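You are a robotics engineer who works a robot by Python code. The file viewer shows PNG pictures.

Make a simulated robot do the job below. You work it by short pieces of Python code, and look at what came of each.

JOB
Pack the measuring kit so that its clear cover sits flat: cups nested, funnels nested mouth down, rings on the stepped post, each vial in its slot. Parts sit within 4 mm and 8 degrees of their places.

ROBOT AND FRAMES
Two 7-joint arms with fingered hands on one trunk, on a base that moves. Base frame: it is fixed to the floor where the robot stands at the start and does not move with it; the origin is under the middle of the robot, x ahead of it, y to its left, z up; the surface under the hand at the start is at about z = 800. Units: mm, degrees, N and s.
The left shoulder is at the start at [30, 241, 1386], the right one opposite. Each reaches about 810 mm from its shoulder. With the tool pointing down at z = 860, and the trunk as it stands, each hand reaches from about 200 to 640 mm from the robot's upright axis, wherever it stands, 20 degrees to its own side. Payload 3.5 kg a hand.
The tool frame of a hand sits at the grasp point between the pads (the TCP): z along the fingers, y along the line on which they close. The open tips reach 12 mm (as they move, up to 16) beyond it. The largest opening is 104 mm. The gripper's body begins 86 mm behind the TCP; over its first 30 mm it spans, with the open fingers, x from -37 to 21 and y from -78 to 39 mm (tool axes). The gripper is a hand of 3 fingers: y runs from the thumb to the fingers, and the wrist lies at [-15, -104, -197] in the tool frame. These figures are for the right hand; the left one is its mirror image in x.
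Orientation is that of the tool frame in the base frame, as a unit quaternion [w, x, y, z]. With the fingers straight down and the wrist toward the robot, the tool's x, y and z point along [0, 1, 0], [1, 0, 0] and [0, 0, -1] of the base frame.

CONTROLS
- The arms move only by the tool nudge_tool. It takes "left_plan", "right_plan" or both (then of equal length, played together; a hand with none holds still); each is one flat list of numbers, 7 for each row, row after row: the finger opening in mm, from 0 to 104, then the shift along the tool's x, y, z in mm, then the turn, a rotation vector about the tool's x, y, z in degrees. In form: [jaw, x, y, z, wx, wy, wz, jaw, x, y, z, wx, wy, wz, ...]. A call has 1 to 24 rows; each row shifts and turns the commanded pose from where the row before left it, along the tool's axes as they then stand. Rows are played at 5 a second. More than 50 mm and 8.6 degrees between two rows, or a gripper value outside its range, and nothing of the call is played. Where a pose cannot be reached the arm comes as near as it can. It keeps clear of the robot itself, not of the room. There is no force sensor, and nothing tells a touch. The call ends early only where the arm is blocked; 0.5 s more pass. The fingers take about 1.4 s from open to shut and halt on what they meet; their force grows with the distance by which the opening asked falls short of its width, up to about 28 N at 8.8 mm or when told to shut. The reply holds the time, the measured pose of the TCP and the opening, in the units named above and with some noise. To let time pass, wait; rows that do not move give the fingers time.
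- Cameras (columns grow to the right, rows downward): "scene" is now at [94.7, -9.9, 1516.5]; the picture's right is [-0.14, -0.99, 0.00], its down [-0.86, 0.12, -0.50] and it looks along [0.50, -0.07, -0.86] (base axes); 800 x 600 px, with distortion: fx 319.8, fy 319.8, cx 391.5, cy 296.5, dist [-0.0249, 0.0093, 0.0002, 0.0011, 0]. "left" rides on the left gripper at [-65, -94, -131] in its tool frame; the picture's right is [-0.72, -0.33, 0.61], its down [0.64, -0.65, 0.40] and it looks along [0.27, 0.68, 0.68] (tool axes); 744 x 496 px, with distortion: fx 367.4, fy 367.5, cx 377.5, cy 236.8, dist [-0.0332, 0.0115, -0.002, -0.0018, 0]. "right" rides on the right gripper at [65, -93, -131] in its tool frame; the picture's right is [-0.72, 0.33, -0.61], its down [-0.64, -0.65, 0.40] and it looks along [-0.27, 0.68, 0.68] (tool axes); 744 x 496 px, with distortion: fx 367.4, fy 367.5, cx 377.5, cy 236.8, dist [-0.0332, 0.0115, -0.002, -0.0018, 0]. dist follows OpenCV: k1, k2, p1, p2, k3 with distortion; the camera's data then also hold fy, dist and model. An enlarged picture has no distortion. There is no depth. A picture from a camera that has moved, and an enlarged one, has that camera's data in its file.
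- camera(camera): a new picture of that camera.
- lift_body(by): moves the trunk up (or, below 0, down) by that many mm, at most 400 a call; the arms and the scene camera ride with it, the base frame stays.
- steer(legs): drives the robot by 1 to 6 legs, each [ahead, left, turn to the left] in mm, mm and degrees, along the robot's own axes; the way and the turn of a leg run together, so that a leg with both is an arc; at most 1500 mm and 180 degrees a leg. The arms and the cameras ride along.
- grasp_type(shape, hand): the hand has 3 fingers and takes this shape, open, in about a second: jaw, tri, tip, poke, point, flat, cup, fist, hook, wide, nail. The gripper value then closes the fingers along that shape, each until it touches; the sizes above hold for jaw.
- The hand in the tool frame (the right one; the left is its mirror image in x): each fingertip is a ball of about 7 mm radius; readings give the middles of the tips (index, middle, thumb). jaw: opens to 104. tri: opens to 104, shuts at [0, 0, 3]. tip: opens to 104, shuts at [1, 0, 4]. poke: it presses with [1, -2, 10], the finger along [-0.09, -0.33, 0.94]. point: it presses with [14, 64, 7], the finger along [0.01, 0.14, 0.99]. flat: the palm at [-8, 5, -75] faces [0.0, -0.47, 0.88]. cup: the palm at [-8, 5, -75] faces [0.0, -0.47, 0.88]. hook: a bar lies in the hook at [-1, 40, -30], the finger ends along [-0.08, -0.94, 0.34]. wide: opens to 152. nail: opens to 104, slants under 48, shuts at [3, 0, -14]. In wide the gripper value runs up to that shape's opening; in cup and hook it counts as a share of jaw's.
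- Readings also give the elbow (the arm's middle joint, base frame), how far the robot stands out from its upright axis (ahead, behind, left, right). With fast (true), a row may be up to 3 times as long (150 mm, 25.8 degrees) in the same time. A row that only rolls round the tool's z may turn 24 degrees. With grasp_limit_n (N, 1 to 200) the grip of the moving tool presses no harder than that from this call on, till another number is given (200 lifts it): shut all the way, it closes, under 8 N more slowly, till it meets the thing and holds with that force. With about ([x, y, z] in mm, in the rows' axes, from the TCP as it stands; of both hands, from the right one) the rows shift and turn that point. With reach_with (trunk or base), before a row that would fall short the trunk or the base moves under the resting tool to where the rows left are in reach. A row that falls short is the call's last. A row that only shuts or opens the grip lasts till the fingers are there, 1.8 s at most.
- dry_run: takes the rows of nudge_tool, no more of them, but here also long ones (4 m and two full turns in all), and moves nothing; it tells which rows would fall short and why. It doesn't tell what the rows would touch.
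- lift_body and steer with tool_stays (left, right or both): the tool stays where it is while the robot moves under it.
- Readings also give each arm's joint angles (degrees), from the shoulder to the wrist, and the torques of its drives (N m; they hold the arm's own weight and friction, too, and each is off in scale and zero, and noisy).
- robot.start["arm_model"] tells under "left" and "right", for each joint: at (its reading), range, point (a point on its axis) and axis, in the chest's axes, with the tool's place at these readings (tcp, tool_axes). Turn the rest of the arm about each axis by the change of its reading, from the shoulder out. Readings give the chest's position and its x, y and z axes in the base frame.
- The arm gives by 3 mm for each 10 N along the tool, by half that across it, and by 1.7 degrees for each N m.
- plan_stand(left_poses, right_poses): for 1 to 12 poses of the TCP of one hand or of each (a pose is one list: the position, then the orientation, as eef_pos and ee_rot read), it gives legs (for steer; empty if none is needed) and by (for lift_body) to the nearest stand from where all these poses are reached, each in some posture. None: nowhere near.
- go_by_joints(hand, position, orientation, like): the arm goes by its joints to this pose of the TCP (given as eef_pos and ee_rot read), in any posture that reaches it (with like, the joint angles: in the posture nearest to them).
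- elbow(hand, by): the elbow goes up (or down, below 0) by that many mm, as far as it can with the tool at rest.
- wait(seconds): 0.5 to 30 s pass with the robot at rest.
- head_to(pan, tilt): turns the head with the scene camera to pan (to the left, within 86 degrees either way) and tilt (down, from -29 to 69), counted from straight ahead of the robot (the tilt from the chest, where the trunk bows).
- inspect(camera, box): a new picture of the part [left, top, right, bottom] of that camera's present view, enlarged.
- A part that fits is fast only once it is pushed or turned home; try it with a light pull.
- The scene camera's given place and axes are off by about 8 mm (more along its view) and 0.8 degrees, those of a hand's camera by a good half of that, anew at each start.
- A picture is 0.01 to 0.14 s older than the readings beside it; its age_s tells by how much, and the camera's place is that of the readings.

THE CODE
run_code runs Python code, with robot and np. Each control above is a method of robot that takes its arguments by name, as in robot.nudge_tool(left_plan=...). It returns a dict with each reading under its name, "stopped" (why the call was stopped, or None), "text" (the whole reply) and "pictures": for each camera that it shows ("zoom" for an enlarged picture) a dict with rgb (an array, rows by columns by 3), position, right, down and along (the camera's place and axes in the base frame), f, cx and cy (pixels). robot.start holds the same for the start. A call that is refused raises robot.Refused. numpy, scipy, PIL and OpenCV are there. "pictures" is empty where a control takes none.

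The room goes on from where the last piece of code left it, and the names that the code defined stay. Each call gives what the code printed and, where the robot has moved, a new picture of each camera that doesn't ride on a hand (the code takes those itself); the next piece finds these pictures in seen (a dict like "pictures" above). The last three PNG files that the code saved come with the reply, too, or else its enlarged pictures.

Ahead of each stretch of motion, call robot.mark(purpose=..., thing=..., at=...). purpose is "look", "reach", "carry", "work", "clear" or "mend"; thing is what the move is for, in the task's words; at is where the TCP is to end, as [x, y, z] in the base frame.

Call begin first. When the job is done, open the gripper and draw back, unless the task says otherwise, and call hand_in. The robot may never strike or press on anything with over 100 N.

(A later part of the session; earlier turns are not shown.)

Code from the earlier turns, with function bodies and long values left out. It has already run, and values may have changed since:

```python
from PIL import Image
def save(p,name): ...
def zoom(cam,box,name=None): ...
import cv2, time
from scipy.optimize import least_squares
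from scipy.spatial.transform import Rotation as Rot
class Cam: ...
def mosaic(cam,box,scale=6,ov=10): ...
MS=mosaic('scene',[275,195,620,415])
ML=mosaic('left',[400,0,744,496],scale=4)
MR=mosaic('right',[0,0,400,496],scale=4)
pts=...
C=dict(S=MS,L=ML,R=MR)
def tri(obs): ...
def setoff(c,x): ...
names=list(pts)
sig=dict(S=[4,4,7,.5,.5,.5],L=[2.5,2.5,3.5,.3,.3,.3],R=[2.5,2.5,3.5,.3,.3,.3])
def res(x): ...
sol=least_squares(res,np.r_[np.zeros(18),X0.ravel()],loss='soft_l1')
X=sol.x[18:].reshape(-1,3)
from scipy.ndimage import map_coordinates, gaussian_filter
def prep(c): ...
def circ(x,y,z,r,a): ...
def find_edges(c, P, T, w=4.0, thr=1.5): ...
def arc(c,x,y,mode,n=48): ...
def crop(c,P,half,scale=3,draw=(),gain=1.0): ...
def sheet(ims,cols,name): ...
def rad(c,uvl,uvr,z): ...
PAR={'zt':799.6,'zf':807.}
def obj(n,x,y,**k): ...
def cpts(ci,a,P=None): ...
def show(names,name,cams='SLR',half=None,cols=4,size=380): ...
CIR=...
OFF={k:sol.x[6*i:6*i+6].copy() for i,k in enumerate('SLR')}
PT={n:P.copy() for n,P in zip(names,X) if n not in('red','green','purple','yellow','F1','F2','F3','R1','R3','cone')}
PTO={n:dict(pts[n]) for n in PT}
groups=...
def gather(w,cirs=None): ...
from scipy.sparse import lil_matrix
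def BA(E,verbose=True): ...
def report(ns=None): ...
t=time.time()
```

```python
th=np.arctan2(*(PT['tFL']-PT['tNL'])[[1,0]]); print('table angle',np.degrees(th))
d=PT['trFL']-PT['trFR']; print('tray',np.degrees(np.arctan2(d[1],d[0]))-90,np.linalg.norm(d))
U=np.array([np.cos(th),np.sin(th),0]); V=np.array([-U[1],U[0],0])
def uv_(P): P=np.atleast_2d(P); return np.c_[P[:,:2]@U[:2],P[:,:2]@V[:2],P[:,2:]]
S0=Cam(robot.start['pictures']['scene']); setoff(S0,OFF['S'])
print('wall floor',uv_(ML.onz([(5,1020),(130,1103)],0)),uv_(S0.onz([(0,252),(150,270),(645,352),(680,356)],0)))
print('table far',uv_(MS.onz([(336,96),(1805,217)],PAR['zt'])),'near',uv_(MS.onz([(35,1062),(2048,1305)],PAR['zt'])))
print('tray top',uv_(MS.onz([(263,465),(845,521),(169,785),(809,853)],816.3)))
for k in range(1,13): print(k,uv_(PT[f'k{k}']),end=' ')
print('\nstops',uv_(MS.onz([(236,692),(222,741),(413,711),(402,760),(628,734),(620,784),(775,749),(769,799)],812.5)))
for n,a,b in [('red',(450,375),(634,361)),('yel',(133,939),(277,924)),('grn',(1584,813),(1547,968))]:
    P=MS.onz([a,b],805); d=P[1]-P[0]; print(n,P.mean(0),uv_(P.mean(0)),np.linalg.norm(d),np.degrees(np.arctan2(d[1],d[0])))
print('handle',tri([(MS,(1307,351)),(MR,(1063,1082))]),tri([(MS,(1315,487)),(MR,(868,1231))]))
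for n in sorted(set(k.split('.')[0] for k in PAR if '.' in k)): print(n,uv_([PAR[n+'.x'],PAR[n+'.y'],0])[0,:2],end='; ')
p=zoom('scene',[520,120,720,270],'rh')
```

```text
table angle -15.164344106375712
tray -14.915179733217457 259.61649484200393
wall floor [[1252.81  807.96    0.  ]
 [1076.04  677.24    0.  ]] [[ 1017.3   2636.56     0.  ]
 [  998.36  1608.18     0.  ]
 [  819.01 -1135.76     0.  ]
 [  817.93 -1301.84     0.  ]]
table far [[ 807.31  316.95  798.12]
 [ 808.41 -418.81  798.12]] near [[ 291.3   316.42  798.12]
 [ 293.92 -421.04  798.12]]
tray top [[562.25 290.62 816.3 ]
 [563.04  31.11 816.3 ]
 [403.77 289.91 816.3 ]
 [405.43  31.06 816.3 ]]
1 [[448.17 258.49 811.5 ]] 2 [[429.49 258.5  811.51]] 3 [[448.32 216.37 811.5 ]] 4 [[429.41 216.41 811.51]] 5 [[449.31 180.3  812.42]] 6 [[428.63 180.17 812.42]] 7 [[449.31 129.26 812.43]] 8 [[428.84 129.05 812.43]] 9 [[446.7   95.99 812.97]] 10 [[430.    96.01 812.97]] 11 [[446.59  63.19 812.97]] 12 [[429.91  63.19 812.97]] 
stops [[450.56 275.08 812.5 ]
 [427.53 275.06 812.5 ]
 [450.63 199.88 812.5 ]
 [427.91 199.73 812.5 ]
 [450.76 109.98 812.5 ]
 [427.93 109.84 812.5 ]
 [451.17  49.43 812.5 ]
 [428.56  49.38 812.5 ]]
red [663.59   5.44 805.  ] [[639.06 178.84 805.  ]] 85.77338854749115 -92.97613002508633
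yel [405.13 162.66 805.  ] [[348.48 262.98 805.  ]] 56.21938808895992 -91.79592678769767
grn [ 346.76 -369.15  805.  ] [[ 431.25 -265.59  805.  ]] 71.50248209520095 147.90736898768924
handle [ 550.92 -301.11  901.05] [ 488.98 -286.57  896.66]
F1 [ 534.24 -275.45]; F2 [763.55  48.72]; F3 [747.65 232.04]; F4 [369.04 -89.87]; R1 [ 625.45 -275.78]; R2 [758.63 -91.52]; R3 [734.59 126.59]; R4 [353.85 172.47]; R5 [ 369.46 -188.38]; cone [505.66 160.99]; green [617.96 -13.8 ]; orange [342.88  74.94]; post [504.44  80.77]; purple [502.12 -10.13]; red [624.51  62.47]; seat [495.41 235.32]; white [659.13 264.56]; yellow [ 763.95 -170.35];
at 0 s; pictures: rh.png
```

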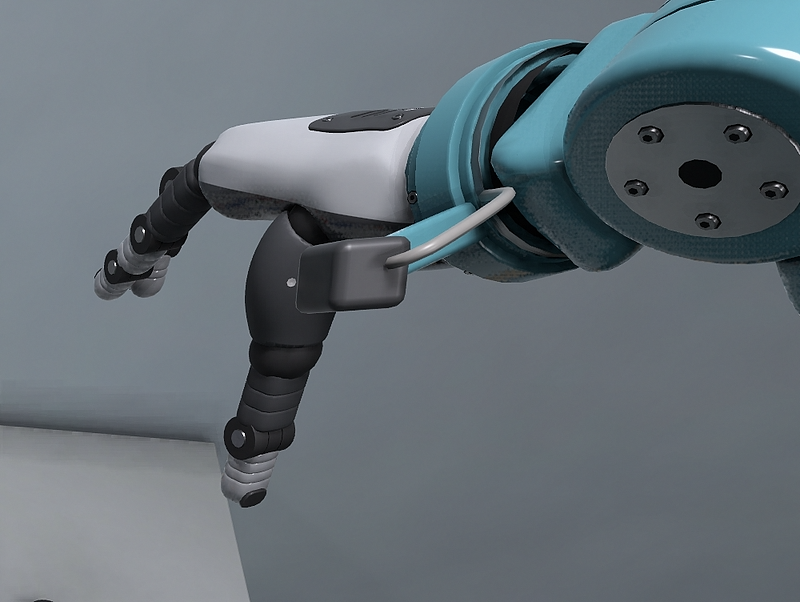

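```python
def Rdown(yaw,tilt=0):
    R0=np.array([[0,1,0],[1,0,0],[0,0,-1.]]).T
    return Rot.from_euler('z',yaw,degrees=True).as_matrix()@R0@Rot.from_euler('x',tilt,degrees=True).as_matrix()
def quat(R): q=Rot.from_matrix(R).as_quat(); return [float(q[3]),*map(float,q[:3])]
def qR(q): return Rot.from_quat([q[1],q[2],q[3],q[0]]).as_matrix()
def pose(p,yaw): return [float(a) for a in p]+quat(Rdown(yaw))
def xy(n): return np.array([PAR[n+'.x'],PAR[n+'.y']])
PAR['seat.x'],PAR['seat.y'],PAR['seat.z']=549.8,100.2,815
for hand,lst in [('left',[('F3',850,-15)]),('left',[('F2',850,-60)]),('right',[('yellow',850,40)]),('left',[('orange',860,-30),('R4',805,-30)]),('right',[('R5',805,0),('F4',850,0)])]:
    ps=[pose([*xy(n),z],yw) for n,z,yw in lst]
    r=robot.plan_stand(**{hand+'_poses':ps}); print(lst,r['text'])
Lp=[pose([*xy(n),z],yw) for n,z,yw in [('F3',850,-45),('F2',850,-70),('R3',805,-45),('white',840,-30),('orange',860,-45),('R4',805,-45),('seat',950,-30),('post',820,-30)]]
Rp=[pose([*xy(n),z],yw) for n,z,yw in [('yellow',850,45),('R2',805,45),('R5',805,20),('F4',850,20),('R1',805,0),('seat',950,30),('post',820,15),('cone',920,20)]]
r=robot.plan_stand(left_poses=Lp,right_poses=Rp); print(r['text'])
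```

```text
[('F3', 850, -15)] legs: [[75.0, 0.0, 0.0], [0.0, 0.0, -15.0]]
by: -300.0
[('F2', 850, -60)] legs: [[150.0, -150.0, 0.0], [0.0, 0.0, -15.0]]
by: -200.0
[('yellow', 850, 40)] legs: [[75.0, -75.0, 0.0]]
by: -300.0
[('orange', 860, -30), ('R4', 805, -30)] legs: []
by: -100.0
[('R5', 805, 0), ('F4', 850, 0)] legs: []
by: 0.0
legs: None
by: None
at 0 s; pictures: scene
```

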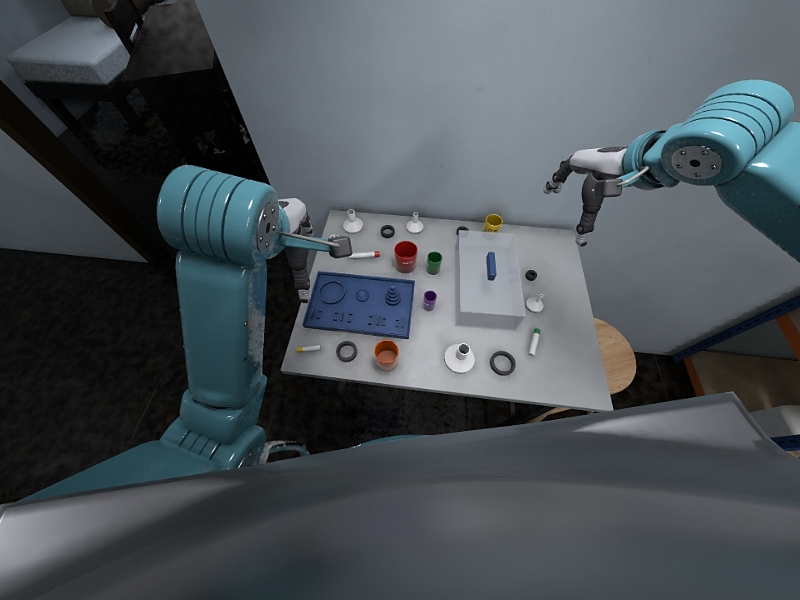

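```python
AM=robot.start['arm_model']
def rotm(ax,a):
    K=np.array([[0,-ax[2],ax[1]],[ax[2],0,-ax[0]],[-ax[1],ax[0],0]]); return np.eye(3)+np.sin(a)*K+(1-np.cos(a))*K@K
class Arm:
    def __init__(s,h):
        m=AM[h]; s.at=np.array(m['at']); s.rng=np.array(m['range']); s.pt=np.array(m['point']); s.ax=np.array(m['axis']); s.ax/=np.linalg.norm(s.ax,axis=1)[:,None]
        s.tcp=np.array(m['tcp']); s.R=np.array(m['tool_axes']).T
    def fk(s,q):
        R=np.eye(3); t=np.zeros(3); P=[];A=[]
        for i in range(7):
            p=R@s.pt[i]+t; a=R@s.ax[i]; P.append(p);A.append(a)
            Ri=rotm(a,np.radians(q[i]-s.at[i])); R=Ri@R; t=Ri@(t-p)+p
        return R@s.tcp+t,R@s.R,np.array(P),np.array(A)
    def ik(s,p,R,q0,it=60):
        q=np.array(q0,float); mid=s.rng.mean(1); hw=np.ptp(s.rng,axis=1)/2
        for k in range(it):
            pp,RR,P,A=s.fk(q); e=np.r_[(p-pp)/200,Rot.from_matrix(R@RR.T).as_rotvec()]
            if np.linalg.norm(e)<2e-3 and k>8: break
            J=np.vstack([np.cross(A,pp-P).T/200,A.T])
            z=(q-mid)/hw; w=1/(1+30*z**10)
            Jw=J*w; Jp=(Jw.T@np.linalg.inv(J@Jw.T+1e-3*np.eye(6)))
            dq=Jp@e+(np.eye(7)-Jp@J)@(-0.15*z**5)
            dq*=min(1,0.35/np.abs(dq).max()); q=np.clip(q+np.degrees(dq),s.rng[:,0],s.rng[:,1])
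        pp,RR,P,A=s.fk(q); err=np.linalg.norm(np.r_[(p-pp),200*Rot.from_matrix(R@RR.T).as_rotvec()])
        return q,err,P
ARM={h:Arm(h) for h in('left','right')}
for h in ARM:
    a=ARM[h]; print(h,np.linalg.norm(a.pt[3]-a.pt[1]),np.linalg.norm(a.pt[5]-a.pt[3]),np.linalg.norm(a.pt[6]-a.pt[5]),(a.pt[5]-a.tcp)@a.R,(a.pt[6]-a.tcp)@a.R)
TH=np.degrees(th)
def W(u,v,z=0): return U*u+V*v+np.array([0,0,z])
def chest_for(u0,v0,dz,head=TH):
    Rz=Rot.from_euler('z',head,degrees=True).as_matrix(); Rc=Rz@np.array(robot.start['chest axes']).T
    return W(u0,v0)+Rz@np.array([9.5,0,1384.8+dz]),Rc
def reach(h,p,yaw,ch):
    c,Rc=ch; q0=np.array([30,45,-20,90,40,-60,20.]) 
    if h=='left': q0=np.array([30,45,20,90,-40,-60,-20.])
    q,err,P=ARM[h].ik(Rc.T@(np.array(p)-c),Rc.T@Rdown(yaw),q0)
    m=np.minimum(q-ARM[h].rng[:,0],ARM[h].rng[:,1]-q)
    return err<2,q,m,P@Rc.T+c
OB={n:np.r_[xy(n),z] for n,z in [('red',862),('orange',858),('yellow',854),('green',850),('purple',846),('white',842),('F1',846),('F2',850),('F3',854),('F4',858),('R1',810),('R2',810),('R3',810),('R4',810),('R5',810),('seat',940),('cone',920),('post',880)]}
OB['postlow']=np.r_[xy('post'),818]
def table(ch,yaws=(-90,-60,-30,0,30,60,90)):
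    for n,p in OB.items():
        s=f'{n:8s}'
        for h in ARM:
            s+=' | '
            for yw in yaws:
                ok,q,m,P=reach(h,p,TH+yw,ch); s+= (f'{int(min(m.min(),99)):3d}' if ok else '  .')
        print(s)
t=time.time()
for st in [(130,50,-200)]:
    print(st); table(chest_for(*st))
print(time.time()-t)
```

```text
left 302.9161104992601 279.898356551088 55.004545266732286 [  15.04 -104.46 -197.23] [  15.13  -71.39 -153.28]
right 302.98133605884044 279.89228285181423 54.9888170449229 [ -15.12 -104.43 -197.25] [ -15.12  -71.27 -153.39]
(130, 50, -200)
red      |  22 20 18 16 10  0  2 |   . 10  9 23 32 35 32
orange   |   5  .  .  3  7  .  . |   .  .  2 12  5  4 11
yellow   |   .  .  .  .  .  .  . |   . 22 34 42 45  .  .
green    |  17 17 18 16 13  .  . |   .  3 12 24 39 46 39
purple   |  23 20 17 11  2  .  . |   .  0  8 11 18 25 37
white    |  22 22 22 21 18 12  6 |   .  .  .  .  .  .  .
F1       |   .  .  .  .  .  .  . |   6 14 17 19 28 41 32
F2       |   .  . 14 13  .  .  . |   .  .  . 15 19  .  .
F3       |   . 23 22 22 18 13  . |   .  .  .  .  .  .  .
F4       |  19 17  9  1  .  .  . |   .  4  .  .  .  .  5
R1       |   .  .  .  .  .  .  . |  13 18 30 43 53 47 29
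R2       |   .  .  .  .  .  .  . |   .  . 24 33 36  .  .
R3       |   . 18 18 18 15  .  . |   .  .  .  .  8  .  .
R4       |   8  0  .  .  4  8  . |   .  .  .  7 18 26 29
R5       |   9  8  1  .  .  .  . |   4  2  .  .  .  6 15
seat     |  22 17  7  0  2  .  . |   .  .  .  1 11 15 15
cone     |  23 18  9  5  3  .  . |   .  .  . 16 21 27 27
post     |  24 22 15 11  3  .  . |   .  .  0 10 23 30 39
postlow  |  23 22 17 16  9  0  . |   .  .  6 17 31 36 40
11.781126737594604
at 0 s; pictures: none, as the robot has not moved
```

```python
OB.update(vG=W(431,-266,810),vY=W(348,263,810),vR=W(639,179,810),sG=W(439,237,820),sR=W(439,155,820),sY=W(438,80,820),cover=W(577,-143,890),coverT=W(484,161,940))
def table(ch,ns,yaws=(-90,-60,-30,0,30,60,90)):
    for n in ns:
        p=OB[n]; s=f'{n:8s}'
        for h in ARM:
            s+=' | '
            for yw in yaws:
                ok,q,m,P=reach(h,p,TH+yw,ch); s+= (f'{int(min(m.min(),99)):3d}' if ok else '  .')
        print(s)
near=['vG','vY','vR','sG','sR','sY','R5','R4','orange','red','F1','F4','seat','cone','post','postlow','cover','coverT']
far=['yellow','green','purple','white','R1','R2','R3','F2','F3','F4','seat','cone','post','cover','coverT']
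for st,ns in [((115,70,-50),near),((115,70,-220),far)]:
    print(st); table(chest_for(*st),ns)
```

```text
(115, 70, -50)
vG       |   .  .  .  .  .  .  . |  21 33 34 36 44 54 50
vY       |  34 22 21 20 20 18 12 |   .  .  .  .  9 15 15
vR       |   . 21 23 20 17 12  . |   .  .  .  .  .  .  .
sG       |  32 25 22 22 20 16  9 |   .  .  .  3 12 17 15
sR       |  27 21 23 20 18 13  6 |   .  .  8 17 24 30 29
sY       |  20 22 21 19 16  8  2 |   3  7 16 26 35 41 41
R5       |   .  0  .  .  .  .  . |  17 29 26 26 30 37 45
R4       |  30 19 22 19 19 14  7 |   .  .  6 15 23 29 30
orange   |  21 19 20 20 15  6  . |   .  5 16 30 26 27 33
red      |  14 18 17 16 12  .  . |   .  . 14 23 29 31 18
F1       |   .  .  .  .  .  .  . |  19 29 44 46 55 60 38
F4       |  16 16 14  7  .  .  . |   7 19 21 16 17 22 30
seat     |  23 23 23 20 18 10  2 |   .  .  .  5 13 17 15
cone     |  23 21 22 19 15  7  . |   .  .  9 16 24 29 28
post     |  20 20 21 19 14  6  7 |   5  6 14 26 35 40 39
postlow  |  21 22 21 19 15 10  2 |   .  8 15 24 32 37 35
cover    |   .  .  .  .  .  .  . |  10 19 30 42 47 59 42
coverT   |  24 23 22 19 14  5  . |   .  .  5 15 25 30 30
(115, 70, -220)
yellow   |   .  .  .  .  .  .  . |   . 23 35 43 45  .  .
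green    |  14 17 17 15  8  .  . |   .  3 11 24 38 44 37
purple   |  21 20 17 10  0  .  . |   .  .  7 18 17 25 38
white    |  22 21 21 20 17 11  5 |   .  .  .  .  .  .  .
R1       |   .  .  .  .  .  .  . |  14 13 30 46 55 43 26
R2       |   .  .  .  .  .  .  . |   .  . 25 34 37  .  .
R3       |   . 16 17 16 14  .  . |   .  .  .  . 11  .  .
F2       |   .  . 12  8  .  .  . |   .  .  . 16 20  .  .
F3       |   . 22 21 21 17 12  . |   .  .  .  .  .  .  .
F4       |  17 17  9  .  .  .  . |   .  2  .  .  .  .  6
seat     |  23 19  9  .  0  .  . |   .  .  .  5 14 17 17
cone     |  24 21 13  3  0  .  . |   .  .  . 20 22 30 30
post     |  24 23 13  9  1  .  . |   .  .  0 20 23 30 37
cover    |   2  8  5  .  .  .  . |   .  4 19 23 28 41 31
coverT   |  22 15  8  .  .  .  . |   .  .  . 19 22 29 30
at 0 s; pictures: none, as the robot has not moved
```

```python
p=zoom('scene',[240,330,640,490]); c=Cam(p); setoff(c,OFF['S']); ZU=c
im=(255*(p['rgb']/255.)**0.4).astype(np.uint8); Image.fromarray(im).save('under.png'); print(im.shape)
print(uv_(MS.onz([(405,1130),(392,1195),(1425,1260),(1428,1335)],20)))
p=zoom('left',[560,400,744,496]); im=(255*(p['rgb']/255.)**0.4).astype(np.uint8); Image.fromarray(im).save('under2.png')
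```

```text
(602, 800, 3)
[[ 484.57  330.04   20.  ]
 [ 434.04  329.62   20.  ]
 [ 482.96 -452.14   20.  ]
 [ 428.79 -450.98   20.  ]]
at 0 s; pictures: under.png, under2.png
```

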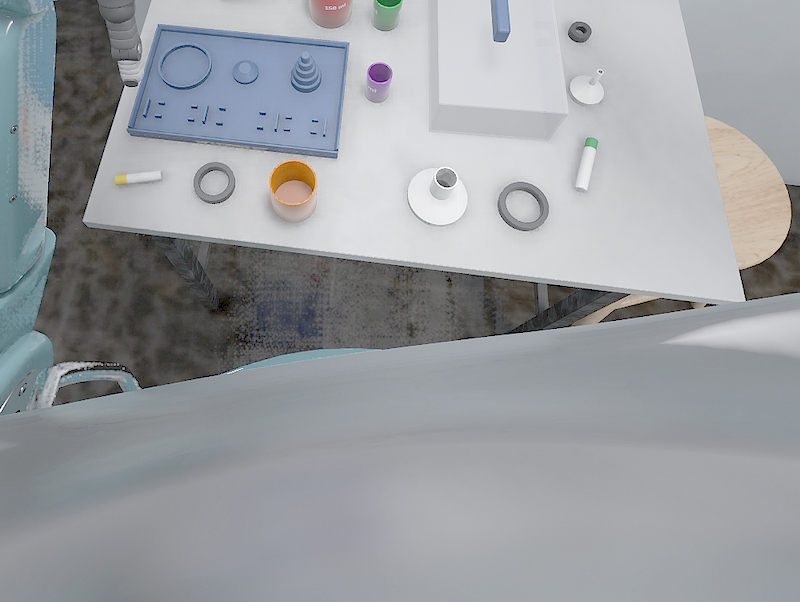

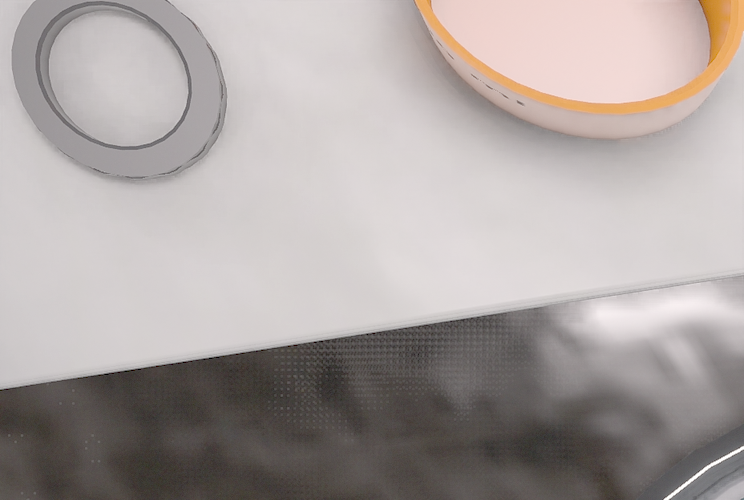

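```python
print('left leg foot',uv_(ZU.onz([(207,310),(222,303)],0)))
for z in (700,750): print('left leg top',z,uv_(ZU.onz([(152,238),(190,243)],z)), 'right',uv_(ZU.onz([(580,288),(628,294)],z)))
for z in (100,200,300): print('base',z,ZU.onz([(300,352),(385,350),(225,372)],z)[:,:2].ravel(),'pod',ZU.onz([(55,365),(120,366),(140,388),(40,405)],z)[:,:2].ravel())
print('left cam arc',ML.onz([(1430,2000),(1360,2045)],100),ML.onz([(1430,2000),(1360,2045)],200))
p=zoom('scene',[240,385,400,475]); c=Cam(p); setoff(c,OFF['S']); ZU2=c
im=(255*(p['rgb']/255.)**0.45).astype(np.uint8); Image.fromarray(im).save('under.png'); print(im.shape)
```

```text
left leg foot [[339.23 296.48   0.  ]
 [358.57 265.35   0.  ]]
left leg top 700 [[306.35 259.53 700.  ]
 [306.06 208.9  700.  ]] right [[ 310.9  -284.23  700.  ]
 [ 310.91 -341.94  700.  ]]
left leg top 750 [[293.54 245.01 750.  ]
 [293.27 197.49 750.  ]] right [[ 297.81 -265.31  750.  ]
 [ 297.82 -319.46  750.  ]]
base 100 [ 275.47   -1.34  254.95 -175.56  259.41  154.96] pod [320.76 500.28 300.35 367.59 253.83 327.09 250.7  525.47]
base 200 [ 263.11   -1.47  244.05 -163.35  248.19  143.77] pod [305.19 464.65 286.22 341.35 243.01 303.72 240.09 488.06]
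base 300 [ 250.75   -1.59  233.14 -151.14  236.96  132.58] pod [289.63 429.02 272.1  315.11 232.18 280.35 229.49 450.64]
left cam arc [[230.13   3.33 100.  ]
 [225.77  42.88 100.  ]] [[236.8    5.37 200.  ]
 [232.82  41.53 200.  ]]
(602, 800, 3)
at 0 s; pictures: under.png
```

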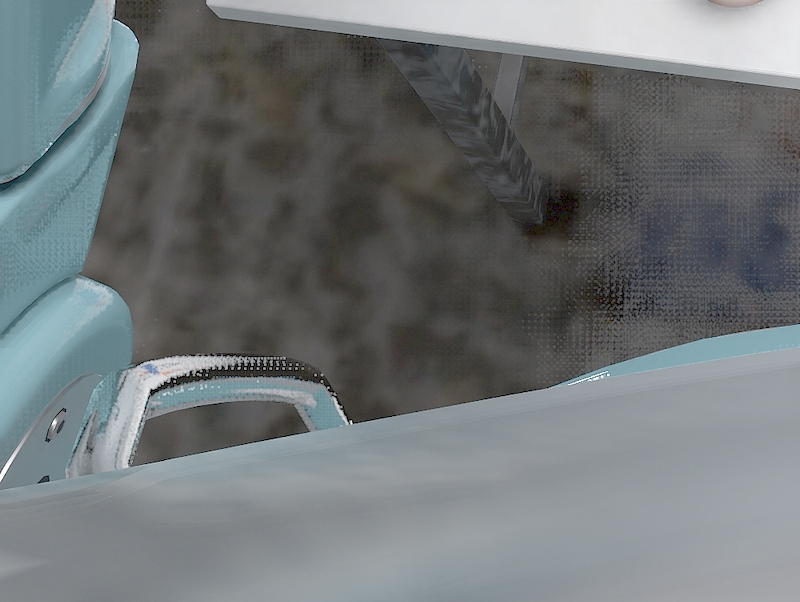

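```python
for dz in (-200,):
    print(dz); table(chest_for(0,0,dz,0),near+['green','purple','white','R1'])
r=robot.dry_run(left_plan=[40,-90,265,325,0,0,0]); print(r['text'])
r=robot.dry_run(right_plan=[40,400,90,200,0,0,0]); print(r['text'])
```

```text
-200
vG       |   .  .  .  .  .  .  . |   7 15 14 14 21 32 45
vY       |  24 24 22 21 18 12  4 |   .  .  .  0 11 17 18
vR       |   .  .  .  .  .  .  . |   .  .  .  .  .  .  .
sG       |  22 23 21 20 18 11  4 |   .  .  .  7 16 20 19
sR       |  22 22 20 18 14  8  . |   .  0 13 17 27 33 33
sY       |  20 19 19 18 13  4  2 |   4  .  7 16 31 40 46
R5       |   .  1  .  .  .  .  . |   1  9  6  3  6 15 26
R4       |  24 23 20 19 15  8  . |   .  .  0 10 23 30 33
orange   |  23 23 20 14  7  .  . |   .  .  0  9 15 19 27
red      |   .  .  .  .  .  .  . |   .  . 17 27 34 36  .
F1       |   .  .  .  .  .  .  . |  10 17 22 32 40 54 33
F4       |  14 16 14  8  .  .  . |   .  1  9  2  2  8 19
seat     |  19 22 22 19 13  6  . |   .  .  .  7 15 18 15
cone     |  21 23 20 18 12  3  8 |   .  . 13 19 27 31 30
post     |  14 17 18 17 17  7  . |   3  .  6 14 30 41 42
postlow  |  12 16 17 17 14  4  . |   . 15 12 23 37 42 41
cover    |   .  .  .  .  .  .  . |   4  9 19 28 42 45 33
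coverT   |  21 23 22 16  8  0  . |   .  . 13 20 25 32 32
green    |   .  .  .  .  .  .  . |   . 14 20 33 45 47 34
purple   |   . 14 15 12  2  .  . |   .  3 11 18 35 43 43
white    |   .  .  .  .  .  .  . |   .  .  .  .  .  .  .
R1       |   .  .  .  .  .  .  . |  17 19 34 52 60 47  .
left hand would fall short: row 1 (row 1: the arm is stretched; short by 109.0 mm and 0.0 degrees; the last pose is in reach with the trunk moved by -250.0 mm; with reach_with the robot looks for a place from which the rows are in reach)
left fingertips at the last pose, as now bent (base frame): [[722.0, -3.0, 808.0], [723.0, 14.0, 807.0], [605.0, 3.0, 809.0]]
right hand would fall short: row 1 (row 1: the arm would meet the other arm; short by 4.0 mm and 0.0 degrees; the last pose is in reach with the trunk moved by -150.0 mm; with reach_with the robot looks for a place from which the rows are in reach)
right fingertips at the last pose, as now bent (base frame): [[588.0, 74.0, 930.0], [589.0, 57.0, 929.0], [471.0, 68.0, 931.0]]
at 0 s; pictures: scene
```

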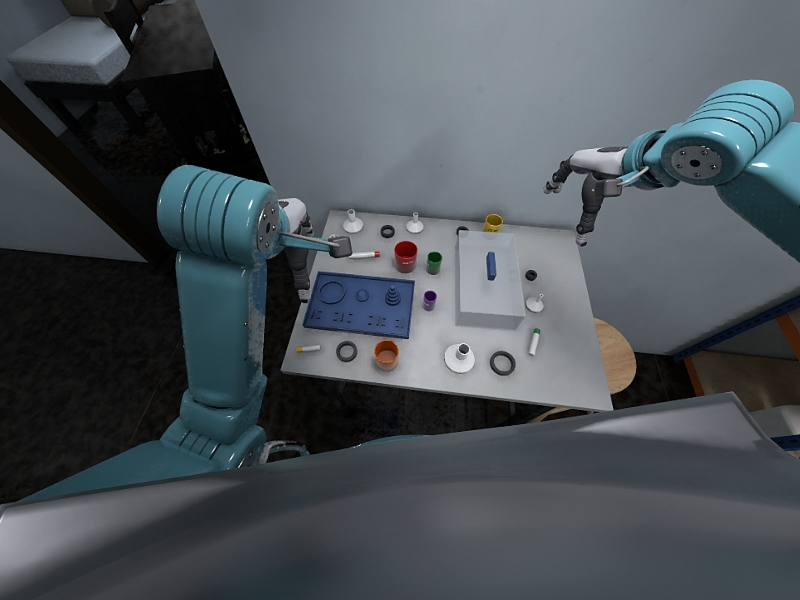

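```python
ST=dict(robot.start); CMD={}; JAW={'left':104.,'right':104.}
def upd(r):
    ST.update({k:v for k,v in r.items() if k not in('pictures','text')}); return r
def meas(h): return np.array(ST[h+'_eef_pos'],float),qR(ST[h+'_ee_rot'])
def yawof(R): return np.degrees(np.arctan2(R[1,1],R[0,1]))
def sync():
    for h in('left','right'): CMD[h]=meas(h)
sync()
def smooth_path(P,rad=35):
    out=[P[0]]
    for i in range(1,len(P)-1):
        a,b,c=P[i-1],P[i],P[i+1]; la=np.linalg.norm((b-a)[:3]); lc=np.linalg.norm((c-b)[:3])
        r=rad[i-1] if np.ndim(rad) else rad
        fa=min(r/max(la,1e-6),0.5 if i>1 else 0.8); fc=min(r/max(lc,1e-6),0.5 if i<len(P)-2 else 0.8)
        p0=b+(a-b)*fa; p2=b+(c-b)*fc
        for t in np.linspace(0,1,12): out.append((1-t)**2*p0+2*t*(1-t)*b+t*t*p2)
    out.append(P[-1]); out=np.array(out); res=[out[0]]
    for a,b in zip(out[:-1],out[1:]):
        n=int(max(1,np.linalg.norm((b-a)[:3])/1.,abs(b[3]-a[3])/0.2))
        res+=[a+(b-a)*t for t in np.linspace(0,1,n+1)[1:]]
    return np.array(res)
def plan(h,wps,v=46,v0=12,v1=8,rad=35,acc=12,n=None):
    # wps: (x,y,z,yaw,jaw); returns poses
    p,R=CMD[h]; y0=yawof(R)
    P=np.array([[*p,y0,JAW[h]]]+[list(w) for w in wps],float)
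    Q=smooth_path(P,rad); ds=np.maximum(np.linalg.norm(np.diff(Q[:,:3],axis=0),axis=1),np.abs(np.diff(Q[:,3]))*v/8.0)+1e-9
    s=np.r_[0,np.cumsum(ds)]; sm=(s[1:]+s[:-1])/2
    vel=np.minimum(v,np.minimum(np.sqrt((v0*.6)**2+2*acc*sm),np.sqrt((v1*.6)**2+2*acc*0.6*(s[-1]-sm))))
    t=np.r_[0,np.cumsum(ds/vel)]; N=max(n or 1,int(np.ceil(t[-1])))
    tt=np.linspace(0,t[-1],N+1)[1:]; K=np.stack([np.interp(tt,t,Q[:,i]) for i in range(5)],1)
    tilt=Rot.from_matrix(Rdown(y0).T@R).as_rotvec()
    return [(k[:3],Rdown(k[3])@Rot.from_rotvec(tilt*(1-(i+1)/N)).as_matrix(),k[4]) for i,k in enumerate(K)]
def rows(h,poses):
    p,R=CMD[h]; out=[]
    for q,Rq,j in poses:
        out.append([float(np.clip(j,0,104)),*(R.T@(q-p)),*np.degrees(Rot.from_matrix(R.T@Rq).as_rotvec())]); p,R=q,Rq
    return np.array(out)
def flat(r): return [round(float(a),3) for a in np.ravel(r)]
def status(h):
    p,R=meas(h); c,Rc=CMD[h]
    print(h,'pos',p,'yaw %.1f'%yawof(R),'err',p-c,'rot',np.degrees(Rot.from_matrix(R@Rc.T).as_rotvec()),'w',ST[h+'_gripper_width'],'tips',ST[h+'_fingertips'],'t',ST['clock'])
def play(pl,**kw):
    N=max(len(v) for v in pl.values())
    for h in pl: pl[h]=pl[h]+[pl[h][-1]]*(N-len(pl[h]))
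    for i in range(0,N,24):
        r=upd(robot.nudge_tool(**{h+'_plan':flat(rows(h,v[i:i+24])) for h,v in pl.items()},**kw))
        for h,v in pl.items(): e=v[i:i+24][-1]; CMD[h]=(e[0].copy(),e[1].copy()); JAW[h]=float(e[2])
        if r['stopped'] or 'short' in r['text']: print('STOP',r['stopped'],r['text'][:600]); [status(h) for h in pl]; raise RuntimeError('stopped')
    print(N,'rows')
    for h in pl: status(h)
    return r
def dry(h,poses):
    st=max(1,int(np.ceil(len(poses)/24))); ps=poses[::-1][::st][::-1]
    return robot.dry_run(**{h+'_plan':flat(rows(h,ps))})['text']
pl=plan('right',[(470,-300,1050,40,104)]); print(len(pl),dry('right',pl)); print(pl[-1][0]+np.array(ST['right_fingertips'])@pl[-1][1].T)
# vial model
def vial_curves(c,x,r,L,n=14):
    cen=np.array(x[:3]); yw,pt=np.radians(x[3:5]); a=np.array([np.cos(yw)*np.cos(pt),np.sin(yw)*np.cos(pt),np.sin(pt)])
    v=c.pos-cen; s=np.cross(a,v); s/=np.linalg.norm(s); w=np.cross(s,a); D=v@w
    al=np.arcsin(r/D); t=np.linspace(-L/2+3,L/2-3,n)[:,None]; P=[];T=[]
    for sg in(1,-1): P.append(cen+t*a+r*(sg*s*np.cos(al)+w*np.sin(al))); T.append(np.tile(a,(n,1)))
    for sg in(1,-1):
        e=cen+sg*a*L/2; facing=(c.pos-e)@a*sg>0; ph=np.radians(np.linspace(-55,55,7))[:,None]; k=-1 if facing else 1
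        P.append(e+(r-0.7)*(k*w*np.cos(ph)+s*np.sin(ph))); T.append(-k*w*np.sin(ph)+s*np.cos(ph))
    return np.vstack(P),np.vstack(T)
def fit(cams,fn,x0,sd,ws=(5,3,2),mask=None,thr=1.5,verbose=True):
    x0=np.array(x0,float); x=x0.copy(); sd=np.array(sd,float)
    for w in ws:
        E=[]
        for c in cams:
            P,T=fn(c,x); ppm=c.f/np.mean((P-c.pos)@c.R[2]); idx,uv,n=find_edges(c,P,T,max(2.,w*ppm/2.5),thr)
            if mask is not None and len(idx): k=mask(c,P[idx],uv); idx,uv,n=idx[k],uv[k],n[k]
            if len(idx): E.append((c,idx,uv,n,ppm))
        f=lambda x: np.concatenate([((c.proj(fn(c,x)[0][idx])-uv)*n).sum(1)/ppm/(0.12*w) for c,idx,uv,n,ppm in E]+[(x-x0)/sd])
        s=least_squares(f,x,loss='cauchy',x_scale=np.minimum(sd,1)); x=s.x
    r=f(x)[:-len(x)]*0.12*w
    if verbose: print('fit',x,'inl %d/%d'%((np.abs(r)<0.3).sum(),len(r)))
    return x
VI={}
for n,cams,x0 in [('vR',[MS,ML,MR],[663.6,5.4,806,-93,8,85]),('vY',[MS,ML],[405.1,162.7,804,-91.8,6,55]),('vG',[MS,MR],[346.8,-369.1,805,147.9,7,70])]:
    fn=lambda c,x: vial_curves(c,[x[0],x[1],PAR['zt']+x[4],x[3],0],x[4],x[5])
    VI[n]=fit(cams,fn,x0,[5,5,5,5,2,5])
ims=[]
for n,c in [('vR',ML),('vY',ML),('vG',MS)]:
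    x=VI[n]; ims.append(crop(c,x[:3],140,1.3,[fn(c,x)[0]]))
sheet(ims,3,'o1.png')
```

```text
9 every row is in reach
right fingertips at the last pose, as now bent (base frame): [[511.0, -259.0, 1047.0], [523.0, -271.0, 1046.0], [425.0, -338.0, 1048.0]]
[[ 510.15 -258.09 1047.3 ]
 [ 521.99 -270.48 1045.7 ]
 [ 425.01 -338.01 1048.  ]]
fit [663.02   5.5  806.   -93.68   7.84  84.26] inl 112/120
fit [405.62 162.67 804.   -91.02   5.88  54.66] inl 84/84
fit [ 345.82 -368.53  805.    148.14    6.88   69.91] inl 58/62
at 0 s; pictures: scene, o1.png
```

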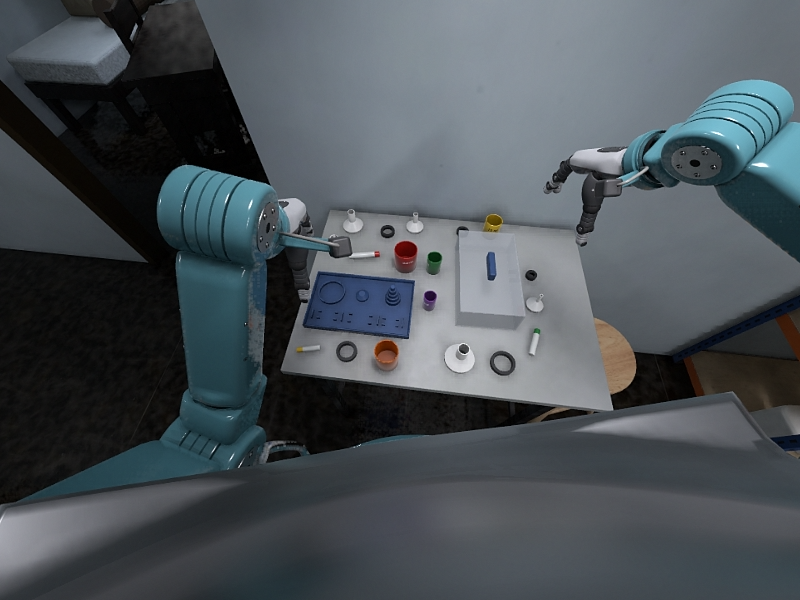

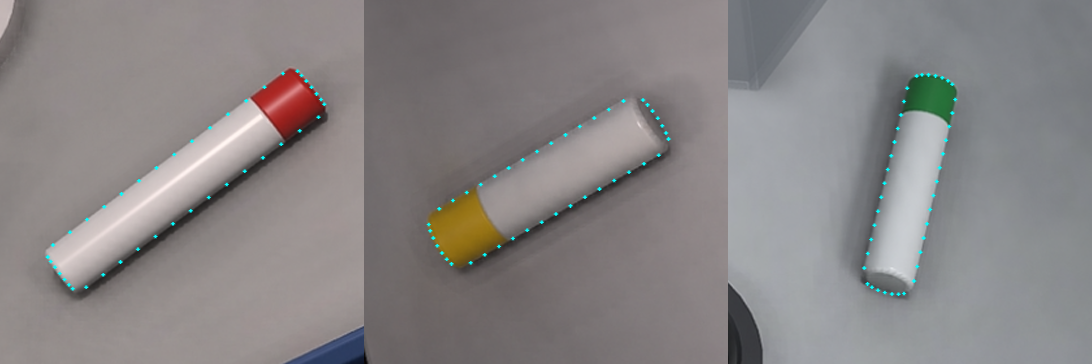

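```python
XO={'left':2.5,'right':-2.5}
def tcp_for(h,c,yaw,off=None):
    off=np.array([XO[h],0,0]) if off is None else np.array(off,float)
    return np.array(c,float)-Rdown(yaw)@off
g=tcp_for('left',[*VI['vY'][:2],811],-1.0)
robot.mark(purpose='reach',thing='yellow vial',at=flat(g))
r=upd(robot.lift_body(by=-150)); print(r['stopped'],ST['chest position'],ST['chest axes'],ST['stands out'],ST['head pan, tilt']); sync()
status('left');status('right')
pl=plan('left',[(g[0],g[1],900,-1,45),(g[0],g[1],850,-1,30)])
print(dry('left',pl))
```

```text
None [36.4, -0.8, 1236.3] [[0.9946, 0.0, -0.1038], [0.0, 1.0, -0.0001], [0.1038, 0.0, 0.9946]] [516.0, 240.0, 300.0, 589.0] [-7.9, 59.8]
left pos [403.2  92.1 971.3] yaw 0.0 err [0. 0. 0.] rot [0. 0. 0.] w 103.7 tips [[-5.9, 58.3, 2.9], [11.1, 59.2, 3.8], [-0.9, -58.9, 1.9]] t 2.4
right pos [ 440.1 -331.6  984.1] yaw 0.0 err [0. 0. 0.] rot [0. 0. 0.] w 103.5 tips [[6.3, 57.7, 2.7], [-10.8, 58.8, 4.3], [-0.2, -58.9, 2.0]] t 2.4
every row is in reach
left fingertips at the last pose, as now bent (base frame): [[463.0, 153.0, 847.0], [464.0, 170.0, 845.0], [346.0, 161.0, 848.0]]
at 2 s; pictures: scene
```

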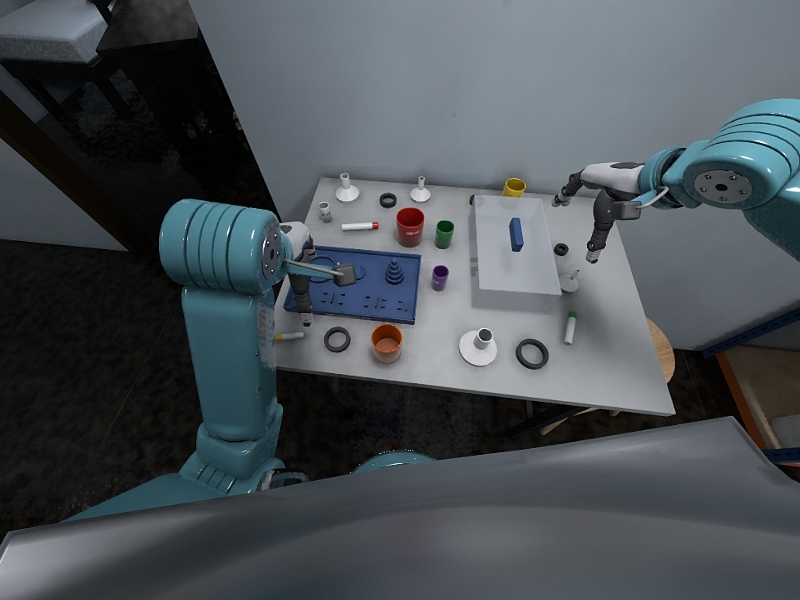

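```python
CAMN={'S':'scene','L':'left','R':'right'}
def full(m):
    r=robot.camera(camera=CAMN[m]); c=Cam(r['pictures'][CAMN[m]]); c.mount=m; setoff(c,OFF[m]); return c
def view(m,P,pad=25,scale=None,f=None):
    f=f or full(m); u=f.proj(P); H,Wd=f.rgb.shape[:2]
    lo=np.clip(u.min(0)-pad,0,[Wd,H]); hi=np.clip(u.max(0)+pad,0,[Wd,H])
    if scale: c=mosaic(CAMN[m],[lo[0],lo[1],hi[0],hi[1]],scale=scale)
    else:
        w=max(hi[0]-lo[0],(hi[1]-lo[1])*Wd/H,Wd/6); w=min(w,Wd); hh=w*H/Wd; cx,cy=(lo+hi)/2
        x0=np.clip(cx-w/2,0,Wd-w); y0=np.clip(cy-hh/2,0,H-hh)
        c=Cam(zoom(CAMN[m],[x0,y0,x0+w,y0+hh]))
    c.mount=m; setoff(c,OFF[m]); return c
TBL=np.array([W(u,v,z) for u in(300,800) for v in(-320,315) for z in(800,870)])
C['S1']=view('S',TBL,5,scale=5); C['L1']=view('L',TBL,5,scale=3); C['R1']=view('R',TBL,5,scale=3)
S1=full('S')
for z in(200,300,500): print(z,S1.onz([(357,469),(378,455),(400,451),(420,454),(436,460)],z)[:,:2].ravel())
play({'left':pl})
fl=full('L'); 
def small(c,w): return cv2.resize(c.rgb,(w,int(c.rgb.shape[0]*w/c.rgb.shape[1])),interpolation=cv2.INTER_AREA)
sheet([small(C['L1'],600),small(C['R1'],600)],2,'o1.png'); Image.fromarray(fl.rgb).save('o2.png')
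```

```text
200 [ 198.11  116.66  229.54   44.76  231.49  -28.53  213.57  -92.13  188.93 -140.37]
300 [ 192.73  106.35  221.45   40.64  223.23  -26.34  206.86  -84.46  184.34 -128.56]
500 [ 181.96   85.74  205.27   32.41  206.72  -21.96  193.43  -69.13  175.15 -104.93]
7 rows
left pos [404.5 161.1 851.1] yaw -1.1 err [-1.08  0.93  1.1 ] rot [-0.16  0.49 -0.13] w 29.3 tips [[-5.8, 16.8, 2.7], [10.8, 20.2, 2.6], [-0.6, -17.6, 1.6]] t 4.3
at 4 s; pictures: scene, o1.png, o2.png
```

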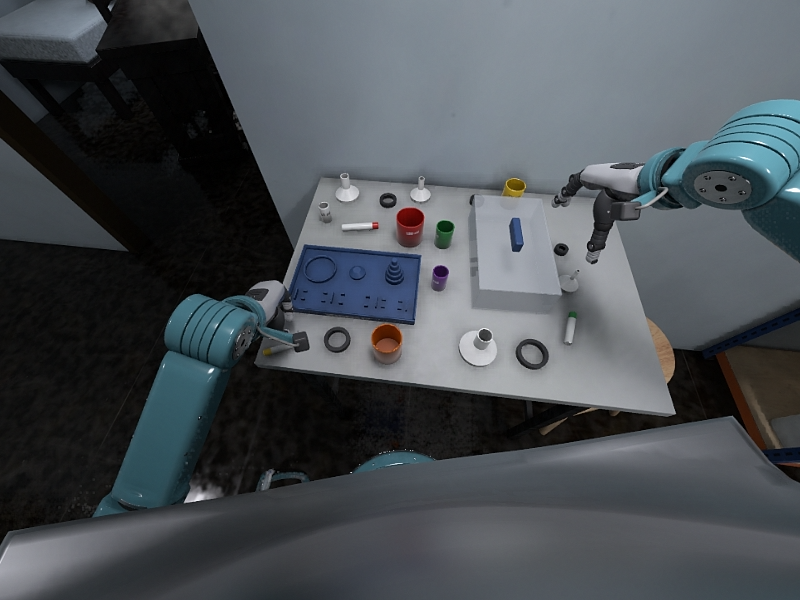

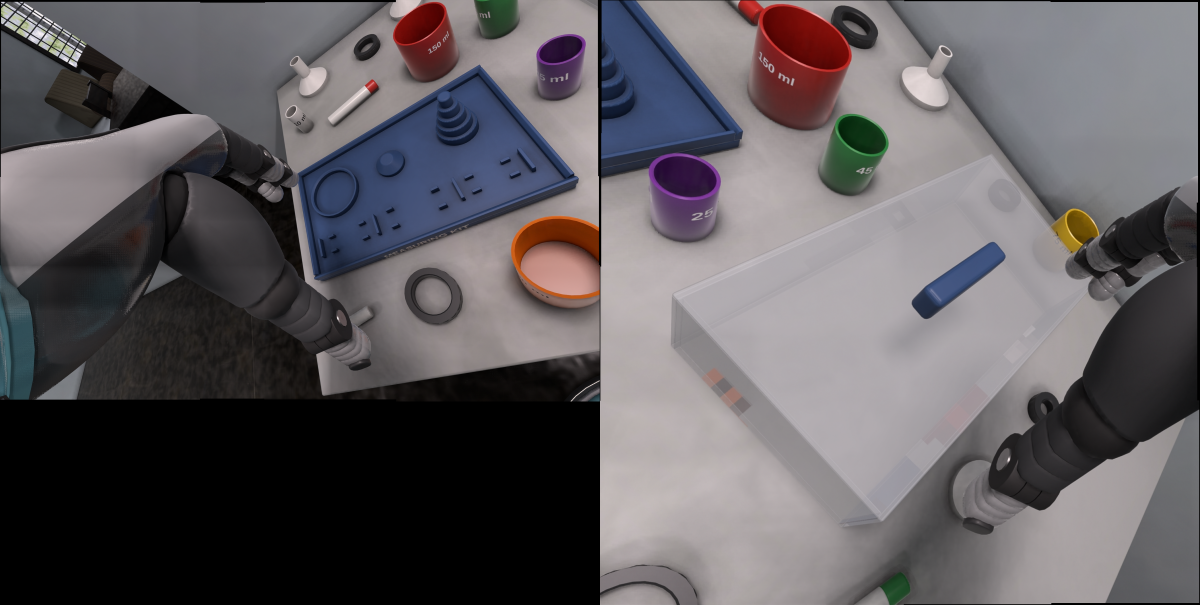

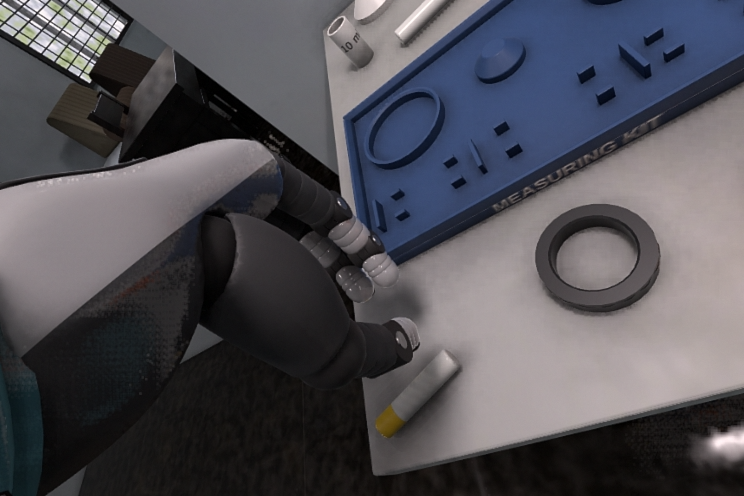

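```python
r=robot.camera(camera='left'); print([k for k in r]); 
if 'left_eef_pos' in r: upd(r); status('left')
C['L2']=mosaic('left',[320,0,744,496],scale=3); C['L2'].mount='L'; setoff(C['L2'],OFF['L'])
C['S2']=view('S',np.array([W(u,v,z) for u in(300,800) for v in(-320,315) for z in(800,870)]),5,scale=5)
c=C['L1']; a=crop(c,[508,-53,835],130,2.6,gain=1.5)
c=C['L2']; b=crop(c,[485,110,810],300,1.13,gain=1.5)
sheet([a,b],2,'o1.png')
```

```text
['stopped', 'text', 'taken', 'pictures']
at 4 s; pictures: o1.png
```

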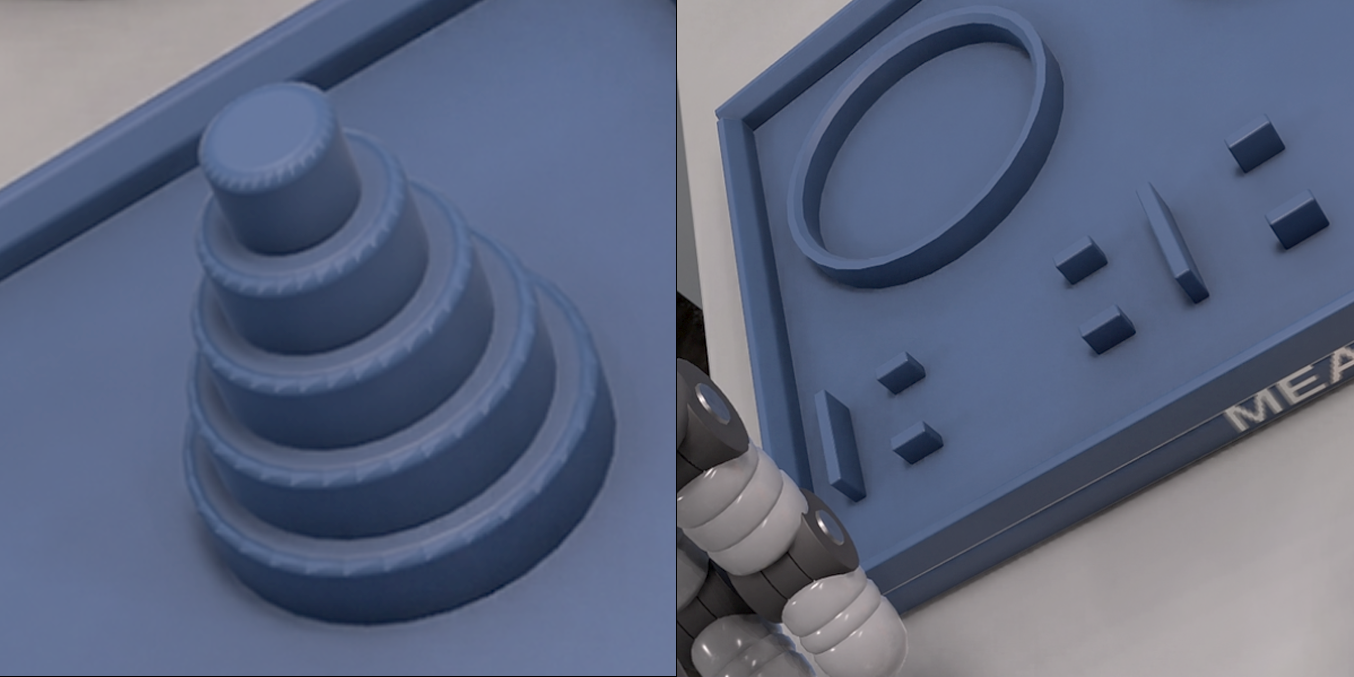

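```python
def inview(c,P,m=10):
    u=c.proj(P); H,Wd=c.rgb.shape[:2]; return ((P-c.pos)@c.R[2]>0)&(u[:,0]>m)&(u[:,1]>m)&(u[:,0]<Wd-m)&(u[:,1]<H-m)
CIR=[ci[:4]+(list(ci[4]),) for ci in CIR if ci[0] not in('seat','cone')]
PAR.update({'zf':806.,'seat.x':550.,'seat.y':100.4,'seat.z':814.,'seat.r':34.8,'seat.ri':32.,'cone.x':531.,'cone.y':23.2,'cone.z':818.5,'cone.zb':809.5,'cone.rb':17.2,'cone.r':7.6,'post.x':508.6,'post.y':-53.3})
CIR+=[('seat','seat.z','seat.r','front',['S','L']),('seat','seat.z','seat.ri','all',['S','L']),('seat','zf','seat.r','front',['S','L']),('seat','zf','seat.ri','back',['S','L'])]
CIR+=[('cone','cone.z','cone.r','all',['S','L']),('cone','cone.zb','cone.rb','front',['S','L']),('cone','zf','cone.rb','front',['S','L'])]
for i in range(5):
    PAR[f'post.r{i}']=19.8-3.5*i; PAR[f'post.z{i}']=806+12.*i
    CIR+=[('post',f'post.z{i}' if i else 'zf',f'post.r{i}','front',['S','L'])]
def addv(k,objs):
    for ci in CIR:
        if ci[0] in objs and k not in ci[4]: ci[4].append(k)
allo=sorted(set(ci[0] for ci in CIR))
addv('S1',[o for o in allo if o not in('seat','cone','R2','F1')]); addv('S2',[o for o in allo if o not in('R2','F1')])
addv('L1',['seat','cone','post','R4','orange','red','purple','white','F3','R3'])
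addv('R1',['red','green','purple','F2','R3'])
addv('L2',['seat','cone','R4','white'])
def overlay(k,w=900,box=None):
    c=C[k] if isinstance(k,str) else k; s=w/c.rgb.shape[1]; im=small(c,w); im=(255*(im/255.)**0.75).astype(np.uint8)
    for ci in CIR:
        if k in ci[4]:
            for v in c.proj(cpts(ci,arc(c,PAR[ci[0]+'.x'],PAR[ci[0]+'.y'],ci[3],24)))*s: cv2.circle(im,(int(v[0]*4),int(v[1]*4)),4,(0,255,255),-1,cv2.LINE_AA,2)
    return im
sheet([overlay('L2',700),overlay('L1',1400)[:,700:]],2,'o1.png')
```

```text
at 4 s; pictures: o1.png
```

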